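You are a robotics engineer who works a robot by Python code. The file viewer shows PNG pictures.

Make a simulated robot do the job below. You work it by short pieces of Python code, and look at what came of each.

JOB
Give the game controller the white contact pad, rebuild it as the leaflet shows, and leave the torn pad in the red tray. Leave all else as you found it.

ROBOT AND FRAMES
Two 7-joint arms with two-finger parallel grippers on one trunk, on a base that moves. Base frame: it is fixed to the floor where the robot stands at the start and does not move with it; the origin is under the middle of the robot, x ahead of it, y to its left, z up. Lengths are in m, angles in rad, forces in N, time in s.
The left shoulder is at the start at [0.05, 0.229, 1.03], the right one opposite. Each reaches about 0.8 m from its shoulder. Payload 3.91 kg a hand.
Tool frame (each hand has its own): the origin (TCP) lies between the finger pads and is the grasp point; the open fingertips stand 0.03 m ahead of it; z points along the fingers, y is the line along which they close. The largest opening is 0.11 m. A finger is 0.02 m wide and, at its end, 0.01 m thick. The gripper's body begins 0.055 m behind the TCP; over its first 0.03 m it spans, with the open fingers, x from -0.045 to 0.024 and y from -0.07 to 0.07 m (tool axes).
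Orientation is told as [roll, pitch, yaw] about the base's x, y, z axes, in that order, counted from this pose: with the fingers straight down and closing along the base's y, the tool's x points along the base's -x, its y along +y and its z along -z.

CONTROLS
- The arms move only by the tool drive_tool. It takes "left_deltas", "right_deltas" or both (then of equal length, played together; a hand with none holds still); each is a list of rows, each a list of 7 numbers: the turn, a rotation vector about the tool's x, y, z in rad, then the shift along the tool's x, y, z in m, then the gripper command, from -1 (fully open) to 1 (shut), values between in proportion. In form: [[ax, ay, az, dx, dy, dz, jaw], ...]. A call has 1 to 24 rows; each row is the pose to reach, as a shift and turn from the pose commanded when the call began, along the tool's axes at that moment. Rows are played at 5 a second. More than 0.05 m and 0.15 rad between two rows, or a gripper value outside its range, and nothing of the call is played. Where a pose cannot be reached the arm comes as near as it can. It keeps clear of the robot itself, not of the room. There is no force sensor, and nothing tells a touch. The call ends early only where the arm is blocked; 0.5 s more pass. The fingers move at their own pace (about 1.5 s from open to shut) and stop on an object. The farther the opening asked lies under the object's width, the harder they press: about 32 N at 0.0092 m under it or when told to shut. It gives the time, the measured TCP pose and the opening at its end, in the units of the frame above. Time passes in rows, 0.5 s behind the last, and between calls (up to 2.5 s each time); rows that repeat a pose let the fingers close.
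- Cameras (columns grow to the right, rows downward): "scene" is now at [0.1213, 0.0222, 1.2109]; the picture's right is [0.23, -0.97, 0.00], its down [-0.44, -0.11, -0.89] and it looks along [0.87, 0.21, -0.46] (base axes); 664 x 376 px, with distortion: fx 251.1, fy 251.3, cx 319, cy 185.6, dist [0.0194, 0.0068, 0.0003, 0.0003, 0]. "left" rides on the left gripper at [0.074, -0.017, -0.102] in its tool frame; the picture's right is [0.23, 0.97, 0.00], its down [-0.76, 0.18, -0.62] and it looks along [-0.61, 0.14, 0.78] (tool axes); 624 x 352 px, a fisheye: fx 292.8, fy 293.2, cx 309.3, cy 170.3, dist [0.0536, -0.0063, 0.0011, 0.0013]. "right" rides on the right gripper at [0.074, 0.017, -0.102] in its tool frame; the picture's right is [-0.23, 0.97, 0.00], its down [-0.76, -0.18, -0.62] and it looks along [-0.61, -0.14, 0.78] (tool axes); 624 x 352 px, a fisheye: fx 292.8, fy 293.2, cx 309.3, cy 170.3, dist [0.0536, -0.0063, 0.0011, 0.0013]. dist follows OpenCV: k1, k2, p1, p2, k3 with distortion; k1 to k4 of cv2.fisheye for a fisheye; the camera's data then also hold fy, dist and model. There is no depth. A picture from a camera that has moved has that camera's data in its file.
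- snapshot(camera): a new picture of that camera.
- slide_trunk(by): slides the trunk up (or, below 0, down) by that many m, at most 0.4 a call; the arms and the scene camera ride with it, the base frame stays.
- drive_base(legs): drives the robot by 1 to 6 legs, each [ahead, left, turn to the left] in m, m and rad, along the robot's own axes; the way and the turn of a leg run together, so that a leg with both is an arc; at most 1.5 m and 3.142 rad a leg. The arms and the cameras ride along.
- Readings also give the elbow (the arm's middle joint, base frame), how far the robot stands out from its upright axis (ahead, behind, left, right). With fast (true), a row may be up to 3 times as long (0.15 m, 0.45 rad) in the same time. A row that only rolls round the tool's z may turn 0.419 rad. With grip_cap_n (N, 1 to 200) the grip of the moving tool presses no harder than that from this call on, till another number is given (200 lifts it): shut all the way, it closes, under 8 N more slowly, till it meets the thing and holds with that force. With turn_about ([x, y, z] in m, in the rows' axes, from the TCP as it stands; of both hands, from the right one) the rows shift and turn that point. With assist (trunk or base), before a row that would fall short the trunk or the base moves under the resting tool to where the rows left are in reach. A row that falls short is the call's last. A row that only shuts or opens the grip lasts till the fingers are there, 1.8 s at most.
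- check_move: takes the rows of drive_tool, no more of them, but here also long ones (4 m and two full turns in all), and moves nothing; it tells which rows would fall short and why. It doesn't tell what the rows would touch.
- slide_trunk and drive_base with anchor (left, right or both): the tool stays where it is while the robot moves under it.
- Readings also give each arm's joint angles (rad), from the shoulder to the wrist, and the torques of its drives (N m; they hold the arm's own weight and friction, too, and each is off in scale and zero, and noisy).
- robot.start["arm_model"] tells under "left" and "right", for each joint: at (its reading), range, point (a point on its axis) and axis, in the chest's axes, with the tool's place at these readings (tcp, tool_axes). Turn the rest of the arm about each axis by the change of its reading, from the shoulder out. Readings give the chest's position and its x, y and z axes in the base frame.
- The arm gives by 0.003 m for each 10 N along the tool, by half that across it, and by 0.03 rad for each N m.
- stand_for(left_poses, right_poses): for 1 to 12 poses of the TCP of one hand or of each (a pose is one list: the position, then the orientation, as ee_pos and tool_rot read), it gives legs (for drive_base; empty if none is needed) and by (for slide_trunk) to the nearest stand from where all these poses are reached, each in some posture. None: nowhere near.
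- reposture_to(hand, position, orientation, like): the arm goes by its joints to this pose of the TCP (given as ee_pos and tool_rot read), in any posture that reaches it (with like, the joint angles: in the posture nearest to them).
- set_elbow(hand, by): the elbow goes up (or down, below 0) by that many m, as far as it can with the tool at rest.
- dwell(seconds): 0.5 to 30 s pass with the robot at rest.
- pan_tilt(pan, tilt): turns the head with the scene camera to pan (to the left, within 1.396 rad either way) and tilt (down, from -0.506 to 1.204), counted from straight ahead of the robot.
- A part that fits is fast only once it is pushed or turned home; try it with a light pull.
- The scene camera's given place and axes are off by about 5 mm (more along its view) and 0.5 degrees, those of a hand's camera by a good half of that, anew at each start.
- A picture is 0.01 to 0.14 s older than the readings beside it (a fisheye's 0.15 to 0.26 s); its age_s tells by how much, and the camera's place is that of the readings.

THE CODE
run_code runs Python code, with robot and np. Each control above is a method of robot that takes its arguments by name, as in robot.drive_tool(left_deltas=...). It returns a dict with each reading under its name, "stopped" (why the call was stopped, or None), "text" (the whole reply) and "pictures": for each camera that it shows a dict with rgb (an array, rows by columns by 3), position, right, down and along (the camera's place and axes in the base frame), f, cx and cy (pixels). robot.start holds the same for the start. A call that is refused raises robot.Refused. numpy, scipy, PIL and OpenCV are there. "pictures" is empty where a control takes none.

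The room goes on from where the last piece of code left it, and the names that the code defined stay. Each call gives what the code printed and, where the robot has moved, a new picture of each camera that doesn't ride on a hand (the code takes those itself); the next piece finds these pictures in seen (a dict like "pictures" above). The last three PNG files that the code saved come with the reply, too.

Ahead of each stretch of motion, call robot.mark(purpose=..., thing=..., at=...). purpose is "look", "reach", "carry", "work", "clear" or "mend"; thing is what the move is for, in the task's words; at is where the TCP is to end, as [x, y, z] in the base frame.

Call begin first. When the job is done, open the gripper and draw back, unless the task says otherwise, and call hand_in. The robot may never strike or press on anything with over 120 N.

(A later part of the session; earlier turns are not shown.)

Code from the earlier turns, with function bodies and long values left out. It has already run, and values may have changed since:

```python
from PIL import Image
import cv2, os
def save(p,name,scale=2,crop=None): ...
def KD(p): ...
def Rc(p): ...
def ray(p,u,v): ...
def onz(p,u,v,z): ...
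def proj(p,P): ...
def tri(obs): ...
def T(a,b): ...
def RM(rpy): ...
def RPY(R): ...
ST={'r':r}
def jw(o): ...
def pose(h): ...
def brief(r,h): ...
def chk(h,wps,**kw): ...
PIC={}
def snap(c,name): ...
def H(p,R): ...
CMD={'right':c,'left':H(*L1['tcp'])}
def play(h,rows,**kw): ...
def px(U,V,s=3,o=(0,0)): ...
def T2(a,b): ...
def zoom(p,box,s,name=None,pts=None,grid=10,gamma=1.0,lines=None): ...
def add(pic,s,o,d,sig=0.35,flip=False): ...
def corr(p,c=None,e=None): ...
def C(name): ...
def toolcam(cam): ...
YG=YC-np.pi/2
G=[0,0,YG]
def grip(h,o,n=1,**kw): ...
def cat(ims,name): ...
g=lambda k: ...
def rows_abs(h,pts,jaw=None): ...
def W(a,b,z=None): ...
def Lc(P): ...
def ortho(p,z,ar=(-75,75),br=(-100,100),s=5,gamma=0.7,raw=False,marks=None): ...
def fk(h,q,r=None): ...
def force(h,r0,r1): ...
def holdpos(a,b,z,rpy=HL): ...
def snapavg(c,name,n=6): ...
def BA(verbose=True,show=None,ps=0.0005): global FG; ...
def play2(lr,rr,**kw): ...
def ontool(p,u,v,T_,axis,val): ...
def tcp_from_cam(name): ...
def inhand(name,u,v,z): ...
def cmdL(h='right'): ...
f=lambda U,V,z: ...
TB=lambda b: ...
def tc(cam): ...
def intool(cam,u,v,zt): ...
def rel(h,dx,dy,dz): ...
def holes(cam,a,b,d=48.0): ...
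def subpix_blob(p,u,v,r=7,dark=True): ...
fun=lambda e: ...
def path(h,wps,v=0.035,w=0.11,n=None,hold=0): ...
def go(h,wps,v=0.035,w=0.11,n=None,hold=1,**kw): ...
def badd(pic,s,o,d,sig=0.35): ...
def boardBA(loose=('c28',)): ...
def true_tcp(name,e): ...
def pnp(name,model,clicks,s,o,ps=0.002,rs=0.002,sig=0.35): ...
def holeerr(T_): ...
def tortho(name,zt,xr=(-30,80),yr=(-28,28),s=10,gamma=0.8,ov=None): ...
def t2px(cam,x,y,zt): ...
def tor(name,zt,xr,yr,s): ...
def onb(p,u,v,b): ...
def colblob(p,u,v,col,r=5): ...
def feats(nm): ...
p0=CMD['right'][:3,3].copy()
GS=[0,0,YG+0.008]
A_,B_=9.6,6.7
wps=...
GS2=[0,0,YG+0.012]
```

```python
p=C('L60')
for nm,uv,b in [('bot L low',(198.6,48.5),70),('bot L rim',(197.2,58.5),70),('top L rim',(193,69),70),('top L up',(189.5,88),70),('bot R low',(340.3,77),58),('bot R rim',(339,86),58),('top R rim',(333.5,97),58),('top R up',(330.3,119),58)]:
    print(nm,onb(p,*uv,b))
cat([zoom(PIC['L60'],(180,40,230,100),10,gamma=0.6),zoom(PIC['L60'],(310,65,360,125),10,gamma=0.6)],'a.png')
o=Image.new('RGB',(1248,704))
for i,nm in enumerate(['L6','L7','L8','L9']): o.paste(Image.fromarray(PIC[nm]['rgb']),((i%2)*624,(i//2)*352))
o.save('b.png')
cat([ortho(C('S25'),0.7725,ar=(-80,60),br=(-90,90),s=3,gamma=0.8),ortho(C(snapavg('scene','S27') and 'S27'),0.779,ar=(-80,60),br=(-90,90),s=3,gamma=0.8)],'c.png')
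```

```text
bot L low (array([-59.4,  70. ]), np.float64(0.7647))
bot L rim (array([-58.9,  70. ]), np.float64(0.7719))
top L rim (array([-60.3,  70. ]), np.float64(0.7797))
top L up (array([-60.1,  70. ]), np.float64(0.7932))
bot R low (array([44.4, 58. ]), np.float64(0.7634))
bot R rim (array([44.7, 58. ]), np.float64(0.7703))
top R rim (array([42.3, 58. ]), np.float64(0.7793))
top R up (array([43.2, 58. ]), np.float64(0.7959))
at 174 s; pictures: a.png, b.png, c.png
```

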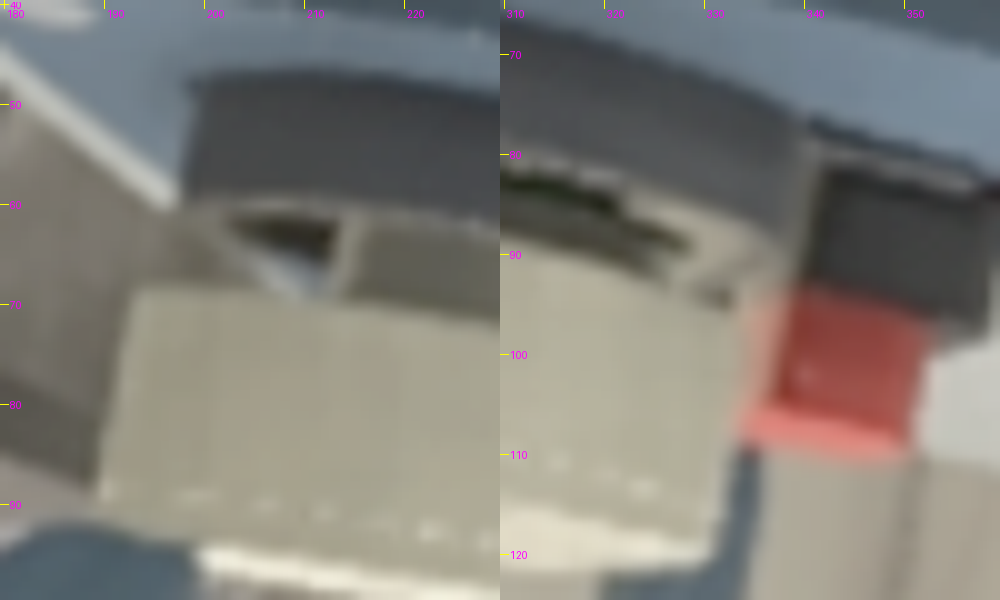

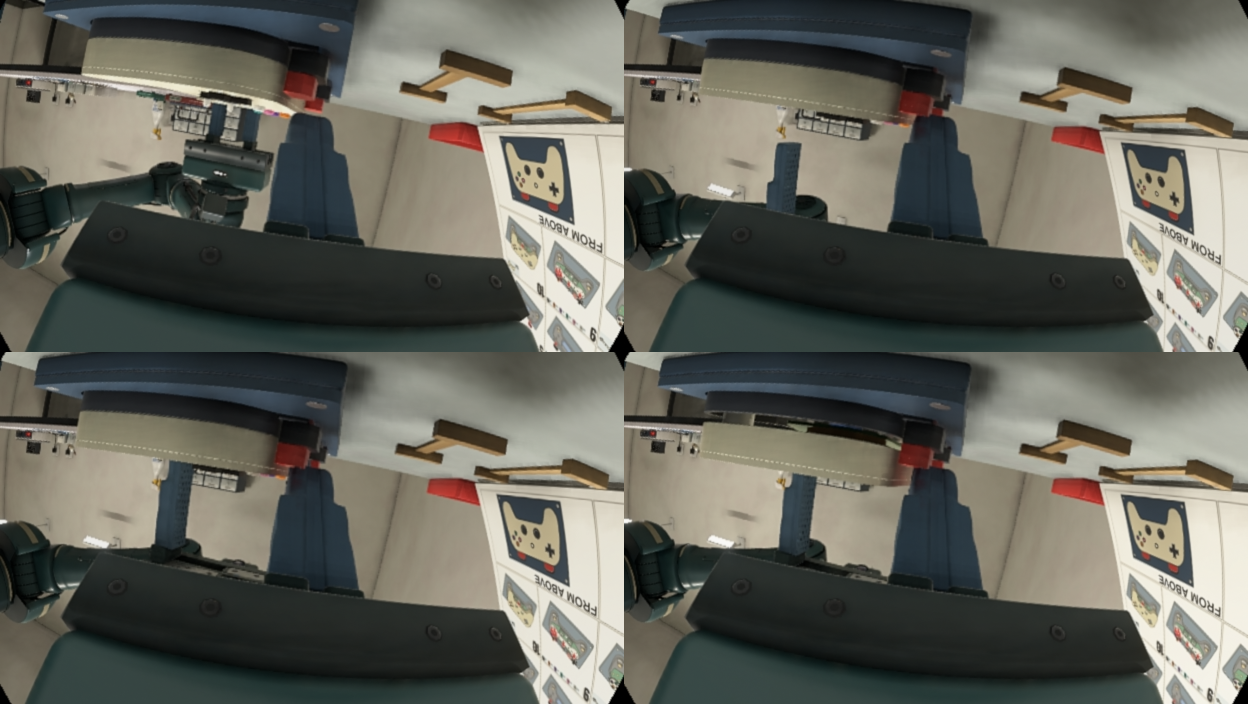

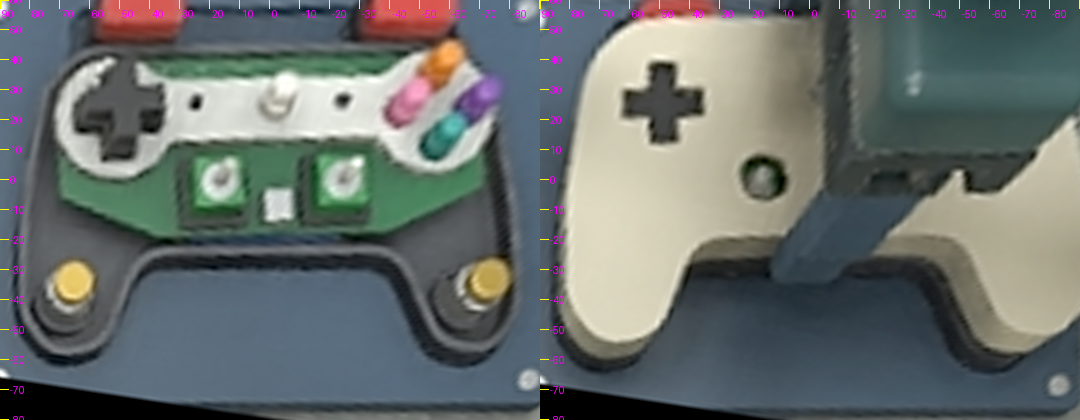

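```python
a=ortho(C('S25'),0.7725,ar=(-70,-10),br=(-90,90),s=7,gamma=0.8); b=ortho(C('S27'),0.7795,ar=(-70,-10),br=(-90,90),s=7,gamma=0.8); c=ortho(C('S27'),0.7955,ar=(-70,-10),br=(-90,90),s=7,gamma=0.8)
raw=ortho(C('S27'),0.7955,ar=(-70,-10),br=(-90,90),s=7,raw=True).astype(float)
raw2=ortho(C('S27'),0.7795,ar=(-70,-10),br=(-90,90),s=7,raw=True).astype(float)
m=((raw2[...,0]>75)&(raw2[...,0]>raw2[...,2]+4)).astype(np.uint8); e=cv2.morphologyEx(m,cv2.MORPH_GRADIENT,np.ones((2,2),np.uint8))>0
A=np.array(a); A[e]=(255,0,0); B=np.array(b); B[e]=(255,0,0)
Image.fromarray(np.vstack([A,B])).save('a.png')
```

```text
at 174 s; pictures: a.png
```

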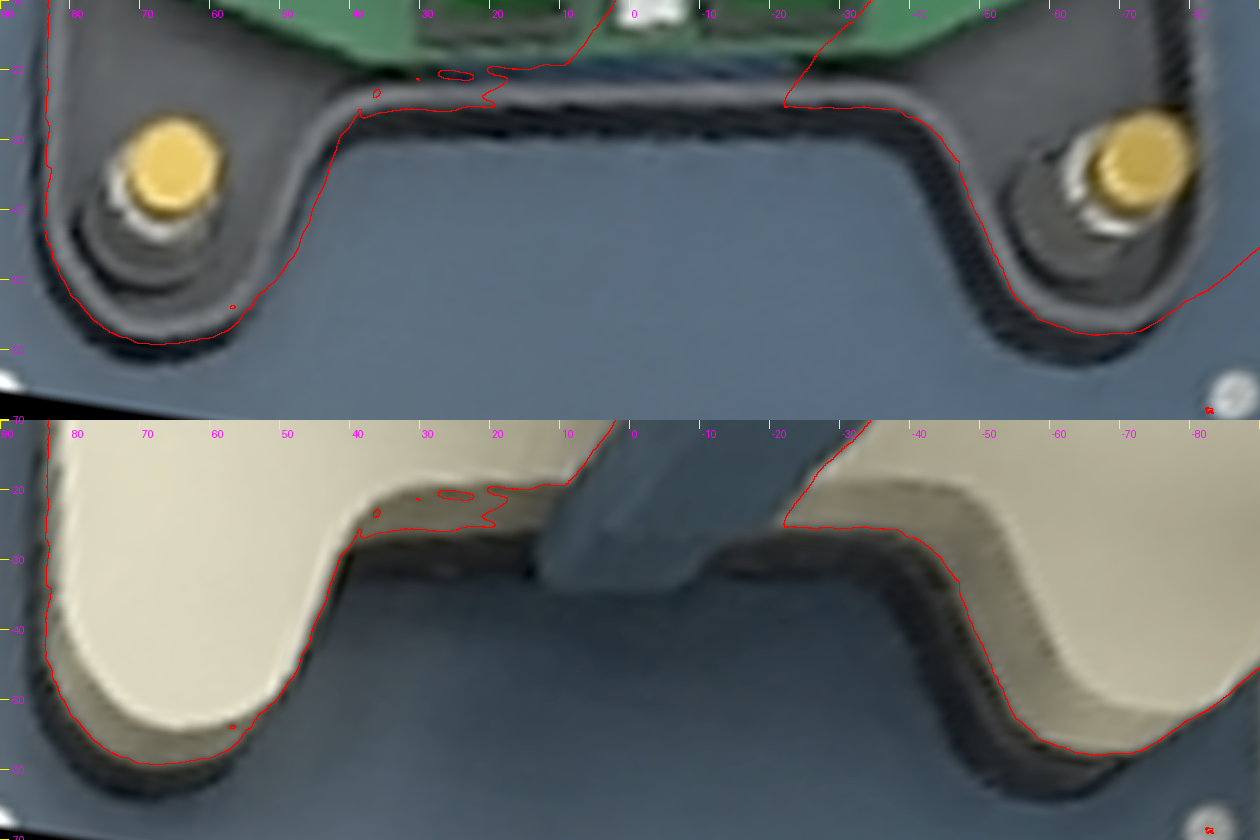

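```python
robot.mark(purpose='work',thing='top shell',at=[float(v) for v in rel('right',0,0.6,8)])
go('right',[(rel('right',0,0.2,5.0),None,None,0.0018)],hold=2)
snapavg('right','c77'); snapavg('left','L61')
cat([tortho('c77',17,xr=(-60,65),yr=(-30,30),s=8),tortho('c23',17,xr=(-60,65),yr=(-30,30),s=8)],'a.png')
zoom(PIC['L61'],(180,40,400,150),5,'c.png')
```

```text
t 175.2 right [ 0.9129 -0.226   0.8091] [-0.005  0.002 -1.47 ] open 0.0693 stop None
   q [1.318, 0.63, -1.408, 2.145, -1.735, 1.689, -0.258] tau [11.92, -1.08, 4.94, -0.49, -0.02, -0.25, -0.31] trunk 1.0301
   err mm [0.3 0.5 0.6] rot [0.0015 0.0052 0.0023]
at 175 s; pictures: scene, a.png, c.png
```

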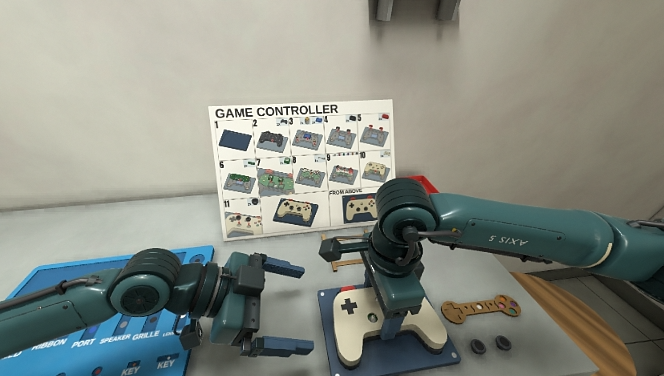

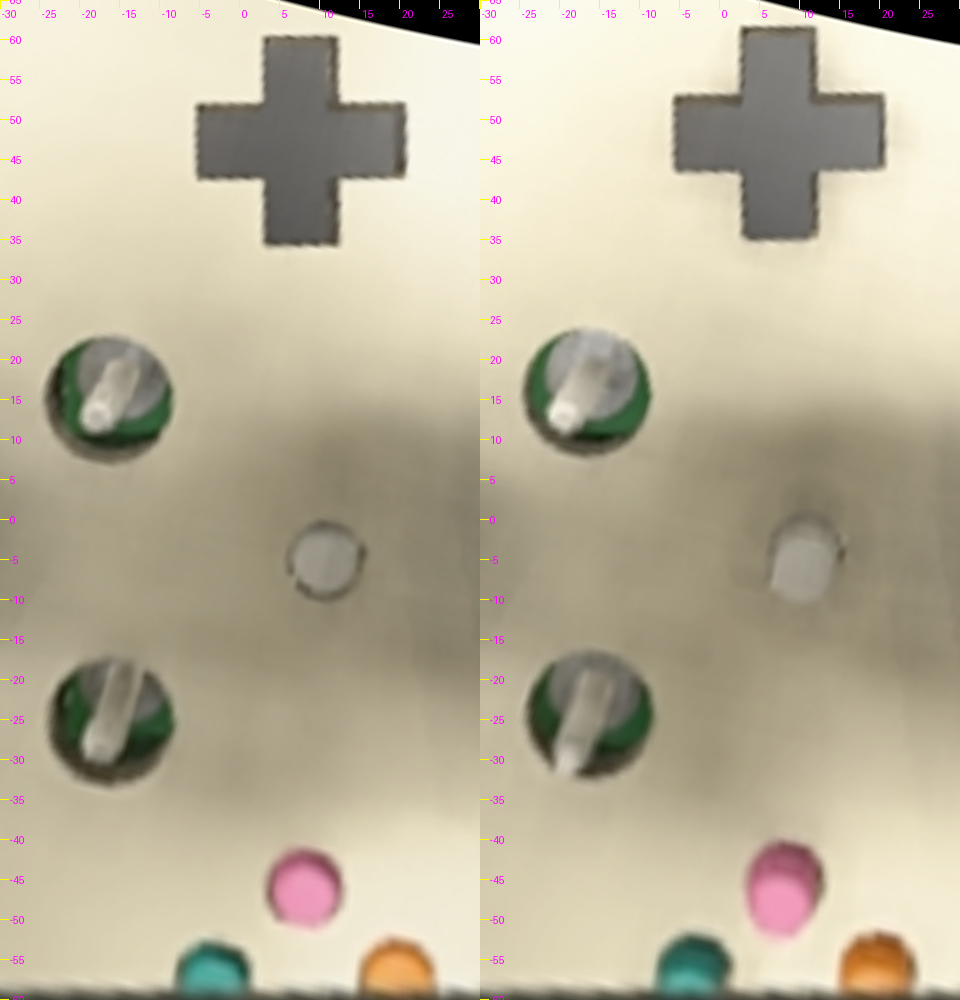

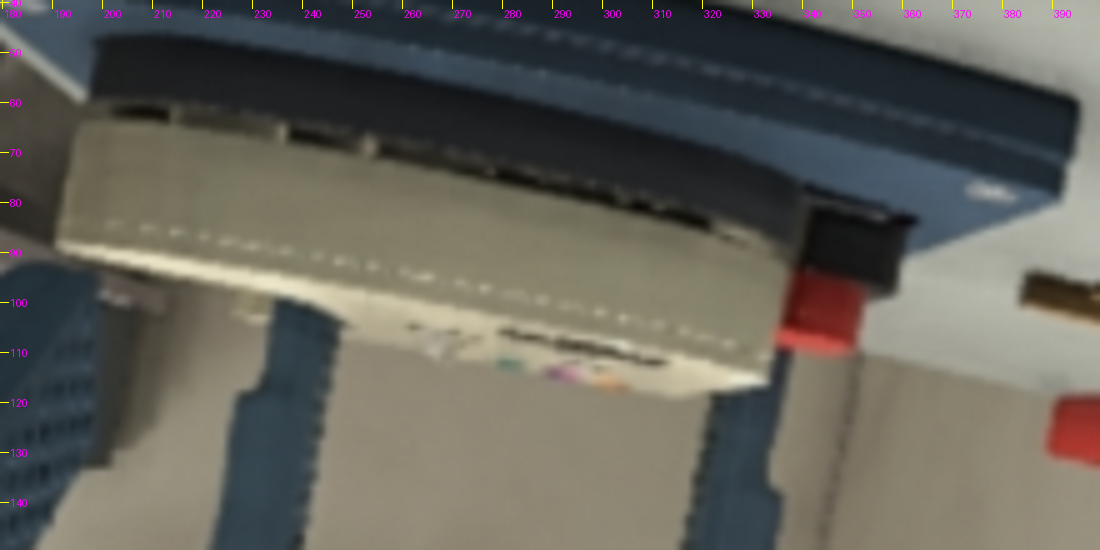

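```python
r0=ST['r']
go('right',[(rel('right',0,0.3,3.5),[0,0,YG+0.009],None,0.0018),(rel('right',0,0.3,9.0),None,None,0.002)],hold=2)
try: print(force('right',r0,ST['r']))
except Exception as e: print(e)
snapavg('right','c78'); snapavg('left','L62')
cat([tortho('c78',17,xr=(-60,65),yr=(-30,30),s=8),tortho('c23',17,xr=(-60,65),yr=(-30,30),s=8)],'a.png')
zoom(PIC['L62'],(180,40,400,150),5,'c.png')
```

```text
t 177.0 right [ 0.9122 -0.2273  0.8066] [-0.003  0.002 -1.468] open 0.0693 stop None
   q [1.311, 0.632, -1.412, 2.143, -1.742, 1.686, -0.265] tau [8.08, -0.83, 1.15, -2.35, -0.76, -1.49, -0.28] trunk 1.0287
   err mm [-0.7 -0.9  7.1] rot [0.0017 0.0032 0.0073]
[  5.2   4.9 -18. ]
at 177 s; pictures: scene, a.png, c.png
```

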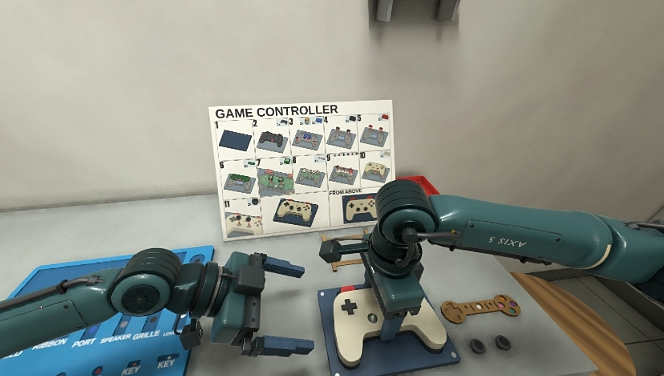

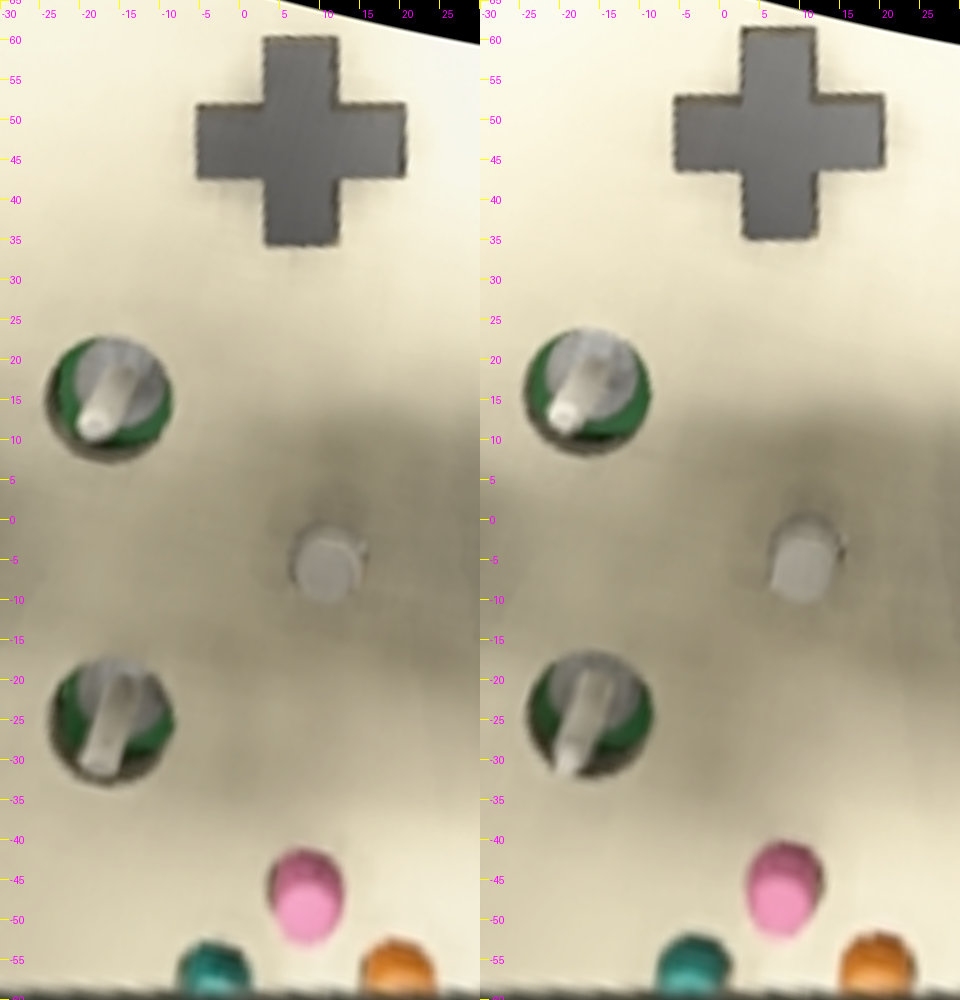

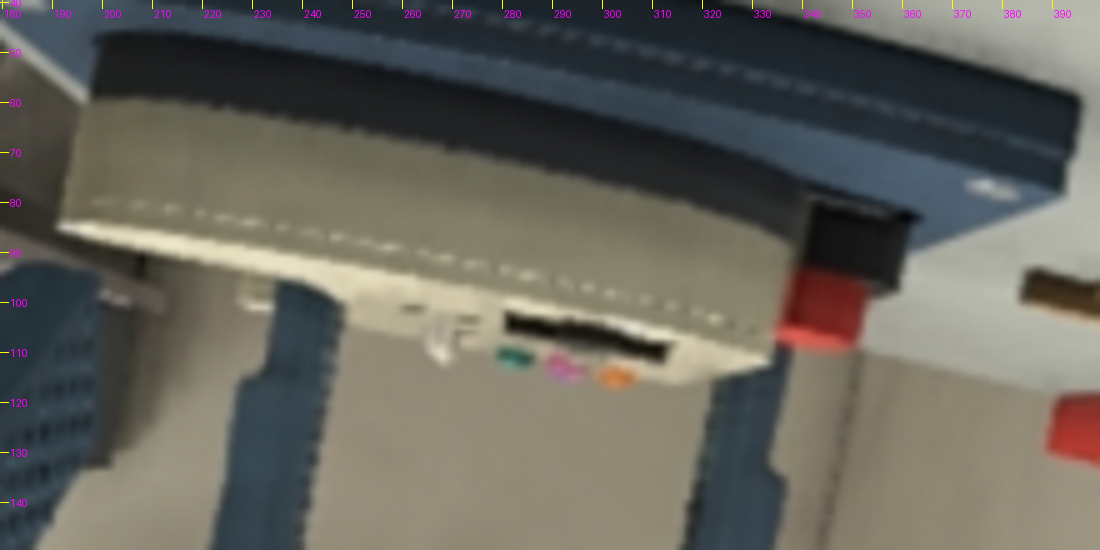

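```python
p0=CMD['right'][:3,3].copy(); print(p0)
robot.mark(purpose='work',thing='top shell',at=[float(p0[0]),float(p0[1]),0.8085])
go('right',[(np.r_[p0[:2],0.8088],None,None,0.003)],hold=2)
snapavg('right','c79'); snapavg('left','L63')
a=zoom(PIC['L62'],(180,30,400,130),5); b=zoom(PIC['L63'],(180,30,400,130),5)
Image.fromarray(np.vstack([np.array(a),np.array(b)])).save('c.png')
```

```text
[ 0.91289313 -0.22643042  0.79948572]
t 178.3 right [ 0.9129 -0.2257  0.8062] [-0.006 -0.008 -1.474] open 0.0693 stop None
   q [1.316, 0.625, -1.414, 2.143, -1.738, 1.696, -0.255] tau [12.86, -1.68, 6.03, -0.62, 0.16, -1.04, -0.33] trunk 1.0282
   err mm [ 0.   0.7 -2.6] rot [-0.0085  0.0052  0.0013]
at 178 s; pictures: scene, c.png
```

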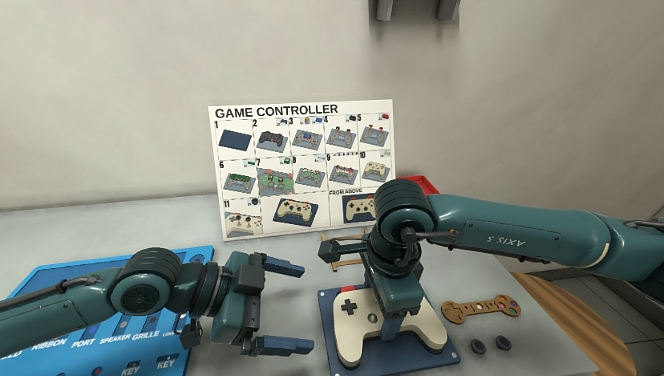

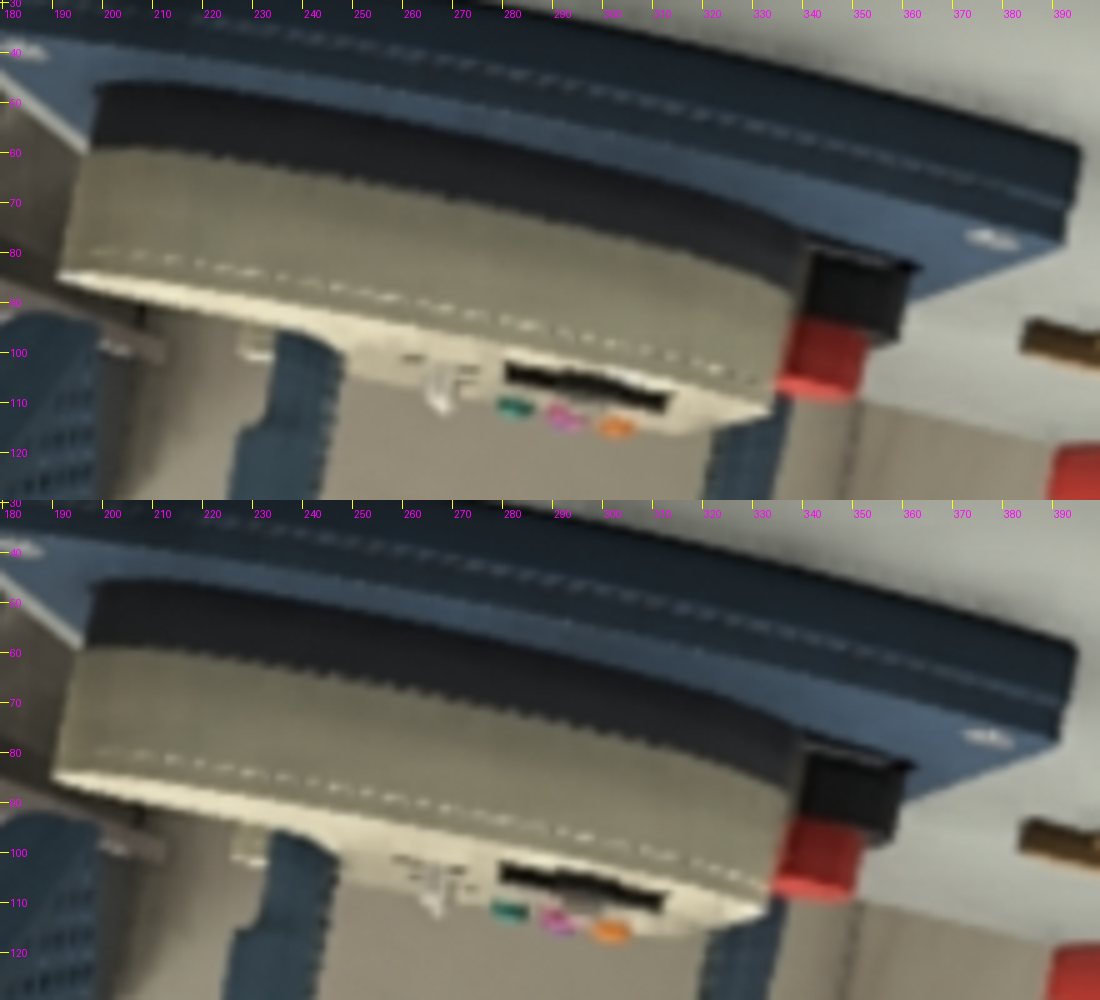

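```python
print(force('right',r0,ST['r']))
go('right',[(np.r_[p0[:2],0.8105],None,None,0.003)],hold=2)
print(force('right',r0,ST['r']))
snapavg('right','c80'); snapavg('left','L64')
a=zoom(PIC['L63'],(180,30,400,130),5); b=zoom(PIC['L64'],(180,30,400,130),5)
Image.fromarray(np.vstack([np.array(a),np.array(b)])).save('c.png')
```

```text
[0.5 3.5 2.3]
t 179.2 right [ 0.9127 -0.2264  0.809 ] [-0.004 -0.006 -1.472] open 0.0693 stop None
   q [1.319, 0.627, -1.41, 2.143, -1.735, 1.696, -0.258] tau [12.72, -1.25, 6.01, -0.3, 0.06, -0.84, -0.27] trunk 1.0282
   err mm [-0.2  0.  -1.5] rot [-0.0064  0.0034  0.0033]
[0.4 2.5 2.5]
at 179 s; pictures: scene, c.png
```

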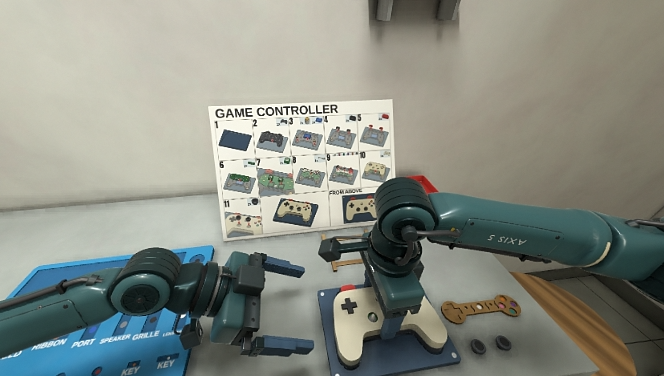

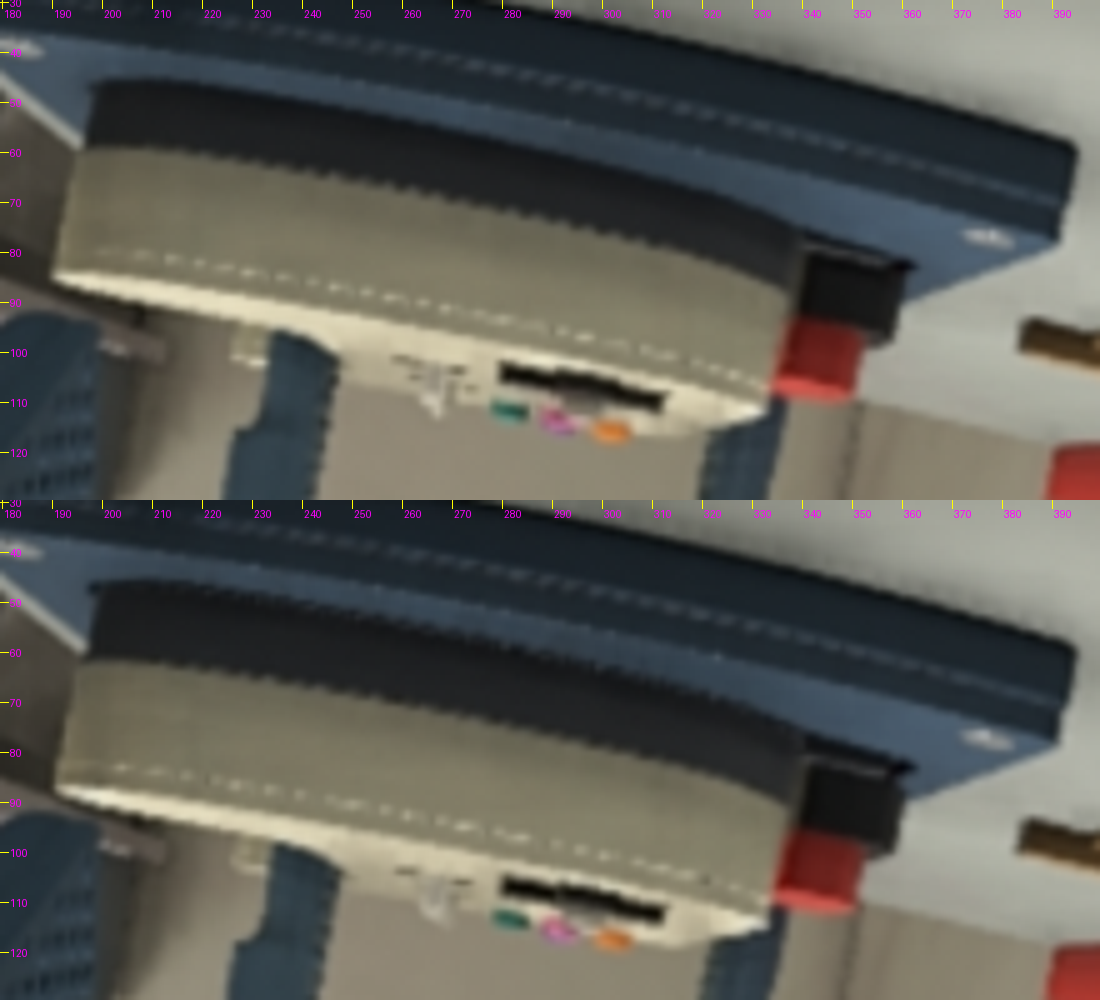

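```python
go('right',[(np.r_[p0[:2],0.8045],None,None,0.003)],hold=0)
robot.mark(purpose='clear',thing='top shell',at=[float(p0[0]),float(p0[1]),0.84])
grip('right',0.084)
A_,B_=-55.5,-135.5
robot.mark(purpose='reach',thing='left stick cap',at=[float(v) for v in W(A_,B_,0.783)])
go('right',[(np.r_[p0[:2],0.832],None,None,0.015),(W(4,-10,0.845),None,None,0.03),(W(-52,-122,0.835),G,0.036,0.045),(W(A_,B_,0.815),G,0.034,0.025),(W(A_,B_,0.797),G,None,0.012)],hold=2)
snapavg('right','c81'); snapavg('left','L65')
for nm in ['c4','c12','c13','c14','c15','c16','c17','c18','c19','c20']:
    p=PIC[nm]; print(nm, Lc(p['cmd'][:3,3]).round(1) if 'cmd' in p else None, np.round(tcp_from_cam(nm)[0],4))
cat([tortho('c81',34,xr=(-25,25),yr=(-25,25),s=10),tortho('c12',20.5,xr=(-25,25),yr=(-25,25),s=10)],'a.png')
zoom(PIC['L65'],(180,30,400,130),5,'c.png')
zoom(snapavg('scene','S28'),(315,270,535,376),5,'b.png')
```

```text
t 179.9 right [ 0.914  -0.227   0.8063] [-0.003  0.    -1.471] open 0.0693 stop None
   q [1.311, 0.632, -1.412, 2.143, -1.744, 1.686, -0.262] tau [9.79, -1.79, 3.59, 0.14, 0.46, -0.98, -0.36] trunk 1.0284
   err mm [ 1.1 -0.6  1.8] rot [-0.0003  0.003   0.0043]
t 180.5 right [ 0.9136 -0.2247  0.8051] [-0.003  0.    -1.471] open 0.084 stop None
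   q [1.307, 0.628, -1.415, 2.147, -1.749, 1.684, -0.258] tau [11.85, -0.36, 4.74, -0.15, 0.02, -0.12, -0.31] trunk 1.0282
   err mm [0.7 1.7 0.6] rot [-0.0003  0.003   0.0043]
t 182.8 right [ 0.8585 -0.3725  0.7973] [ 1.00e-03  0.00e+00 -1.48e+00] open 0.0343 stop None
   q [1.19, 1.232, -1.335, 2.395, -1.747, 1.578, -0.593] tau [8.79, 2.19, 3.5, -0.44, 0.06, -0.13, -0.36] trunk 1.0282
   err mm [-0.5  0.5  0.3] rot [ 0.0001 -0.001   0.0043]
c4 None [ 0.8934 -0.2128  0.8252]
c12 None [ 0.8938 -0.2128  0.8585]
c13 None [ 0.8592 -0.373   0.8361]
c14 [ -55. -135.] [ 0.8585 -0.3733  0.7841]
c15 [ -55. -135.] [ 0.859  -0.3729  0.7838]
c16 [ -4.6 -19.8] [ 0.8972 -0.2546  0.8234]
c17 [ -4.6 -19.8] [ 0.8971 -0.2547  0.8234]
c18 [ -4.6 -19.8] [ 0.8978 -0.2533  0.8308]
c19 [ -55. -180.] [ 0.8632 -0.416   0.7835]
c20 [ -55. -180.] [ 0.8632 -0.416   0.7837]
at 183 s; pictures: scene, a.png, c.png, b.png
```

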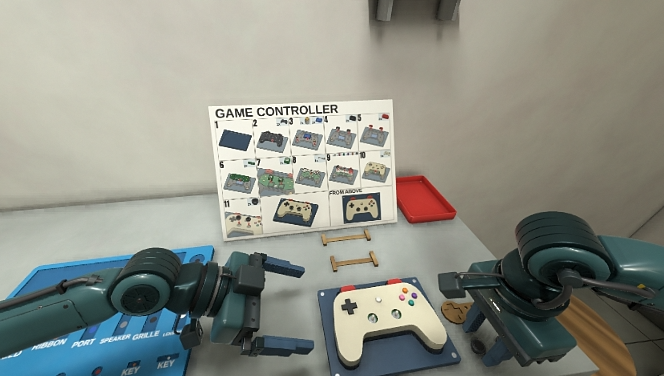

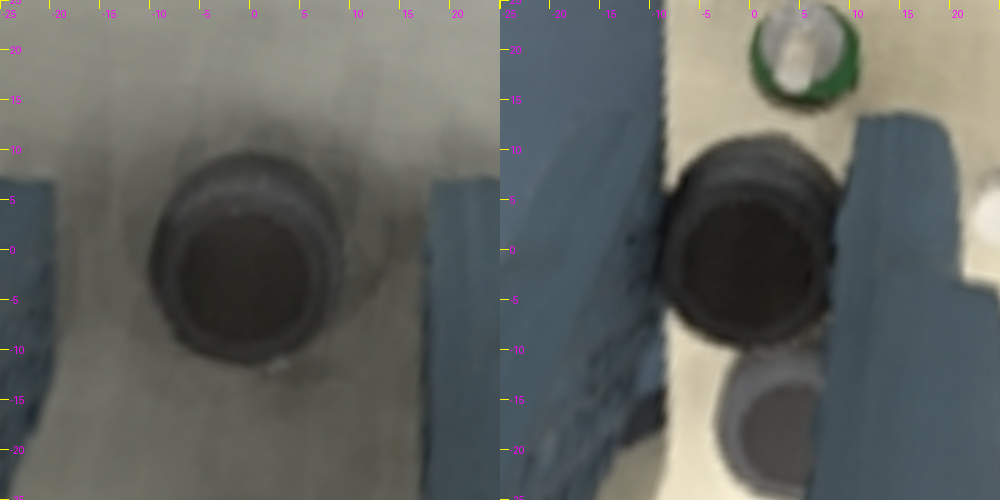

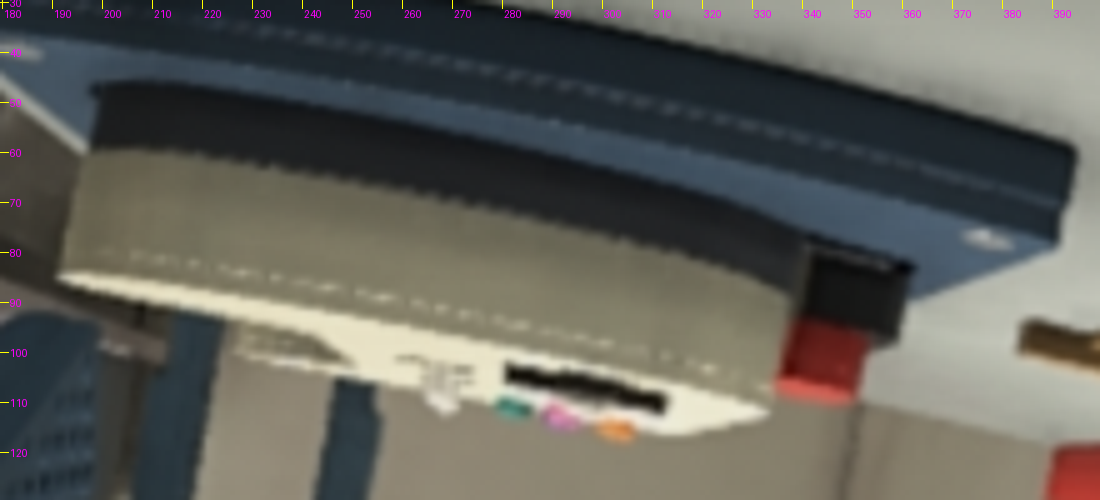

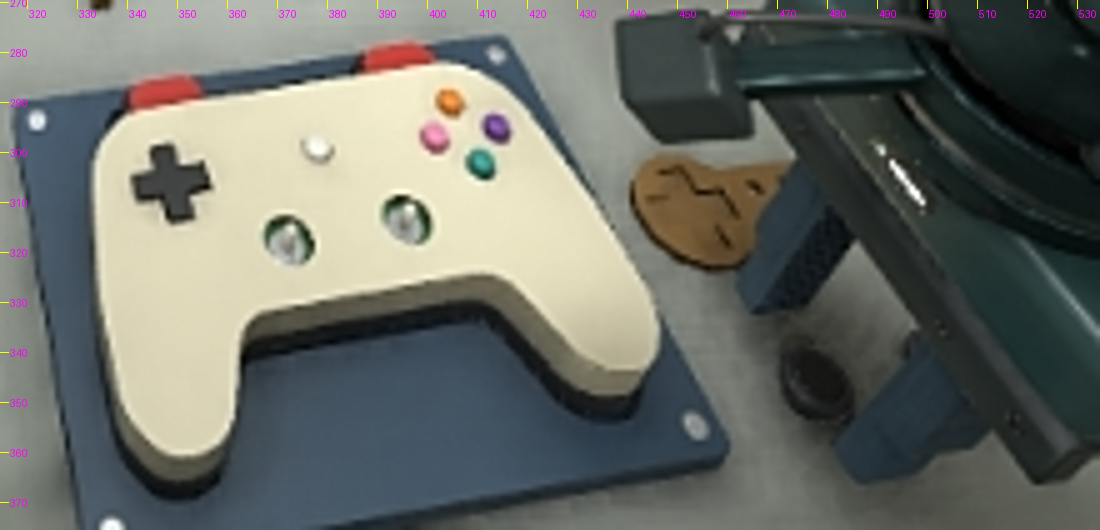

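```python
go('right',[(rel('right',-1.2,-0.3,14.0),None,None,0.007)],hold=0)
grip('right',0.0,grip_cap_n=25)
snapavg('right','pk_capL')
cat([tortho('pk_capL',20.5,xr=(-25,25),yr=(-25,25),s=10,gamma=0.6),tortho('c4',20.5,xr=(-25,25),yr=(-25,25),s=10,gamma=0.6)],'a.png')
o=Image.new('RGB',(1248,704))
for i,nm in enumerate(['c4','c12','c17','c18']): o.paste(Image.fromarray(PIC[nm]['rgb']),((i%2)*624,(i//2)*352))
o.save('b.png')
```

```text
t 183.8 right [ 0.8589 -0.3735  0.7849] [ 0.002  0.    -1.48 ] open 0.0343 stop None
   q [1.161, 1.23, -1.354, 2.384, -1.787, 1.552, -0.599] tau [7.69, 1.81, 4.06, -0.44, 0.04, -0.3, -0.22] trunk 1.0282
   err mm [0.1 0.7 1.9] rot [ 0.0002 -0.002   0.0043]
t 184.8 right [ 0.8589 -0.3734  0.7848] [ 0.002  0.    -1.48 ] open 0.0187 stop None
   q [1.161, 1.23, -1.354, 2.384, -1.787, 1.552, -0.599] tau [8.3, 1.89, 3.52, -1.0, 0.05, -0.12, -0.37] trunk 1.0282
   err mm [0.1 0.8 1.8] rot [ 0.0002 -0.002   0.0043]
at 185 s; pictures: scene, a.png, b.png
```

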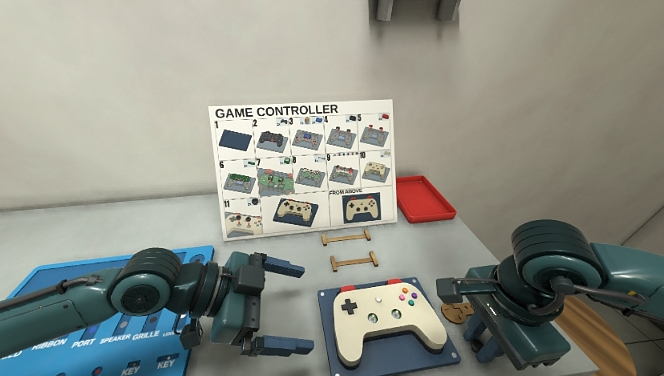

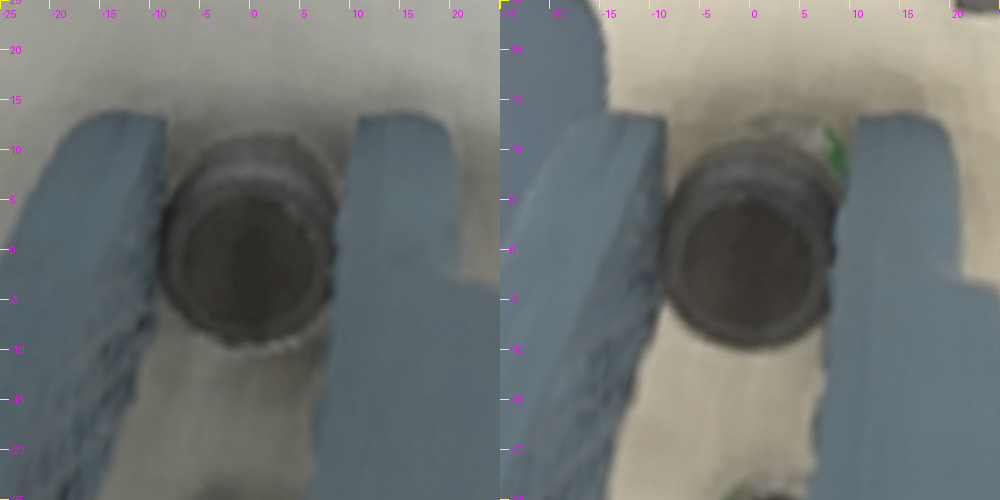

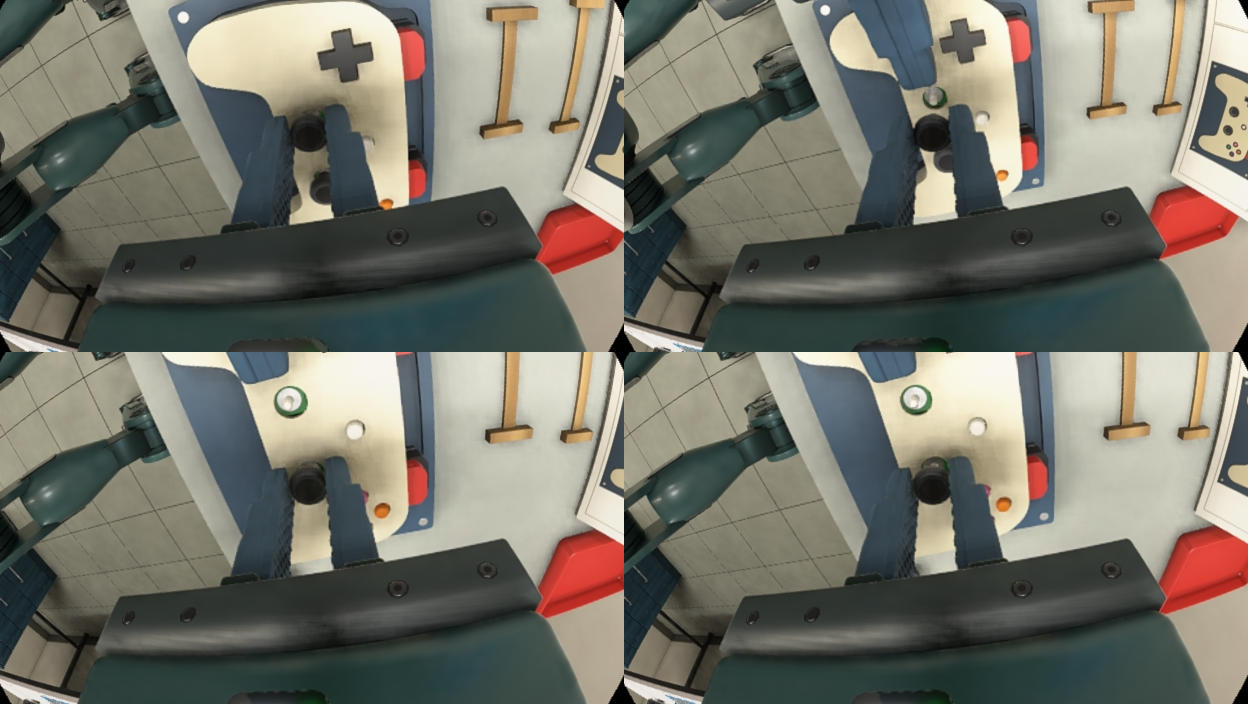

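```python
p0=CMD['right'][:3,3].copy()
A_,B_=-5.6,21.8
GK=[0,0,YG+0.006]
robot.mark(purpose='carry',thing='left stick cap',at=[float(v) for v in W(A_,B_,0.8245)])
wps=[(np.r_[p0[:2],0.803],None,None,0.02),(W(-52,-125,0.835),None,None,0.035),(W(-42,-95,0.848),None,None,0.035),(W(-9,8,0.85),GK,None,0.04),(W(A_,B_,0.844),GK,None,0.02),(W(A_,B_,0.8335),GK,None,0.006)]
go('right',wps,hold=2)
snapavg('right','c82'); snapavg('left','L66')
cat([tortho('c4',36,xr=(-50,55),yr=(-20,45),s=8),tortho('c82',44.5,xr=(-50,55),yr=(-20,45),s=8)],'a.png')
zoom(PIC['L66'],(240,85,300,135),16,'c.png',gamma=0.8)
zoom(snapavg('scene','S29'),(340,280,420,340),10,'b.png')
```

```text
t 187.1 right [ 0.8968 -0.2117  0.8334] [ 0.002  0.    -1.48 ] open 0.0187 stop None
   q [1.372, 0.583, -1.381, 2.19, -1.66, 1.733, -0.157] tau [11.71, 0.1, 4.5, -0.64, 0.15, -0.1, -0.33] trunk 1.0279
   err mm [ 1.6  0.3 -0.1] rot [ 0.0002 -0.002  -0.0017]
at 187 s; pictures: scene, a.png, c.png, b.png
```

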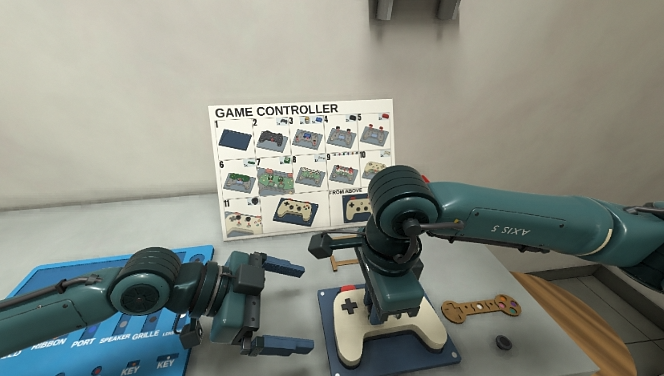

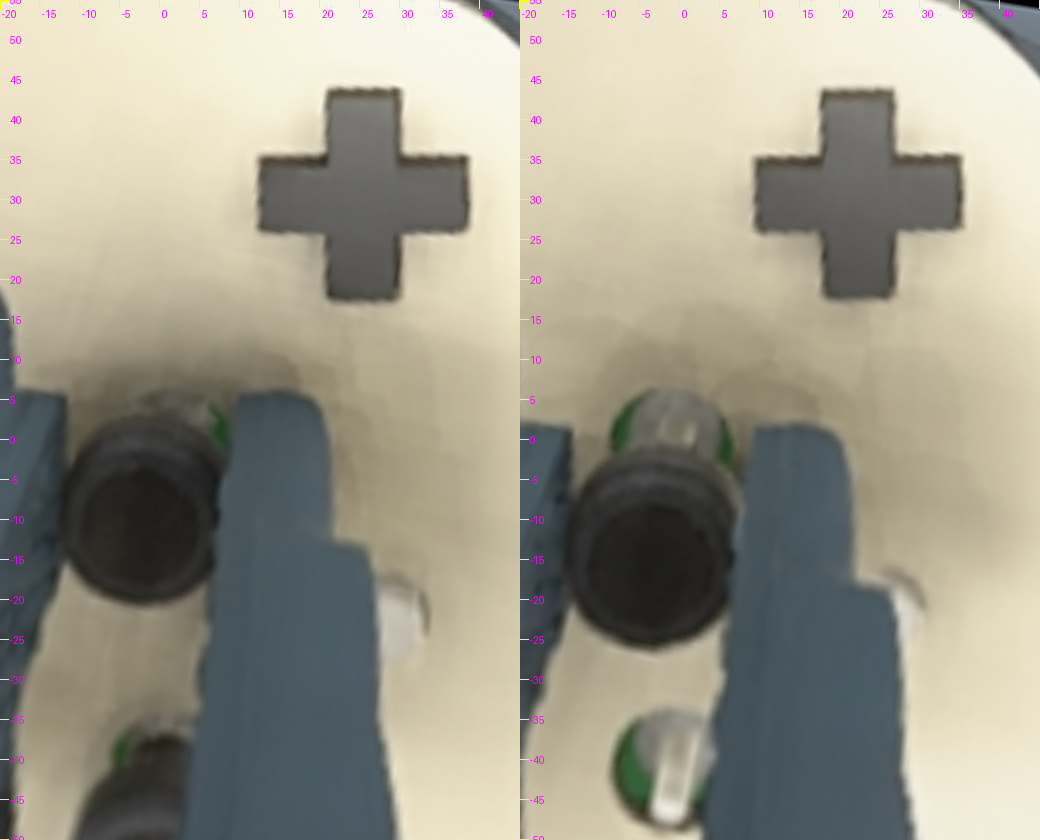

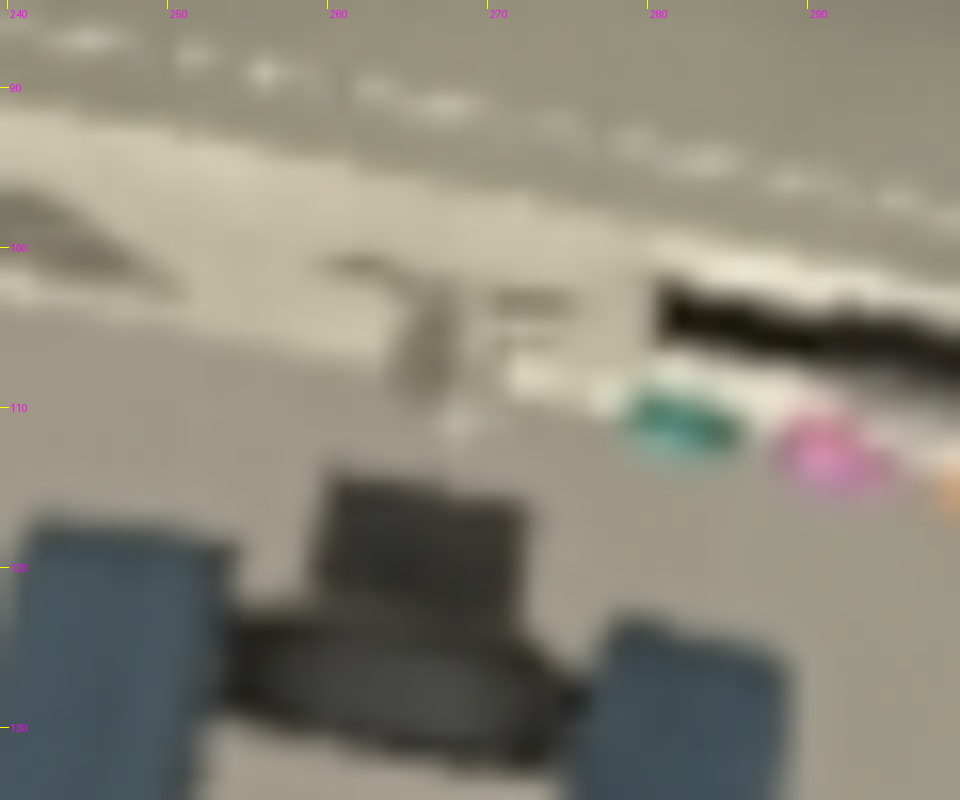

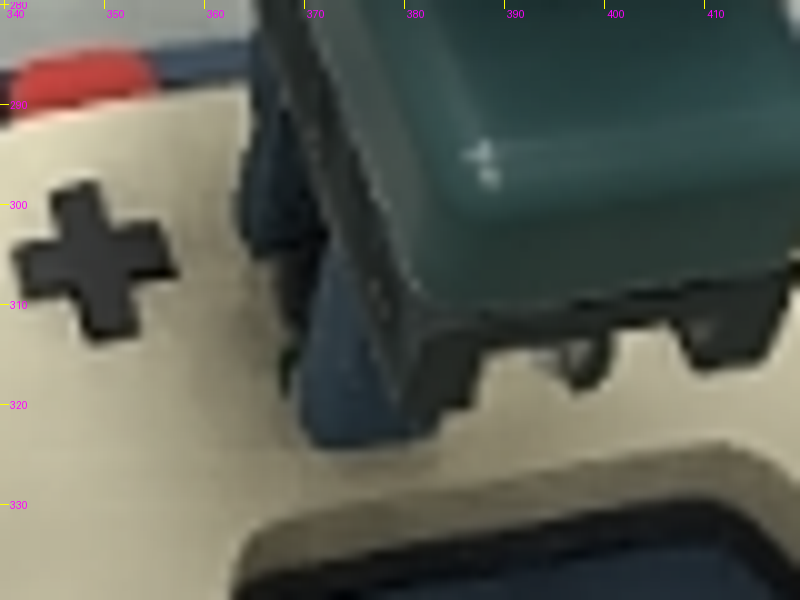

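```python
go('right',[(rel('right',0.2,-0.6,3.5),None,None,0.002)],hold=2)
snapavg('right','c83'); snapavg('left','L67')
cat([tortho('c82',44.5,xr=(-50,50),yr=(-15,40),s=9),tortho('c83',41.3,xr=(-50,50),yr=(-15,40),s=9)],'a.png')
cat([zoom(PIC['L65'],(250,95,282,135),16,gamma=0.8),zoom(PIC['L67'],(250,95,282,135),16,gamma=0.8)],'c.png')
```

```text
t 188.2 right [ 0.8959 -0.2106  0.8325] [ 0.002  0.    -1.48 ] open 0.0187 stop None
   q [1.365, 0.581, -1.388, 2.192, -1.672, 1.728, -0.152] tau [12.05, -1.08, 4.06, -0.74, 0.05, -0.1, -0.3] trunk 1.0279
   err mm [1.4 1.3 2.5] rot [ 0.0002 -0.002  -0.0017]
at 188 s; pictures: scene, a.png, c.png
```

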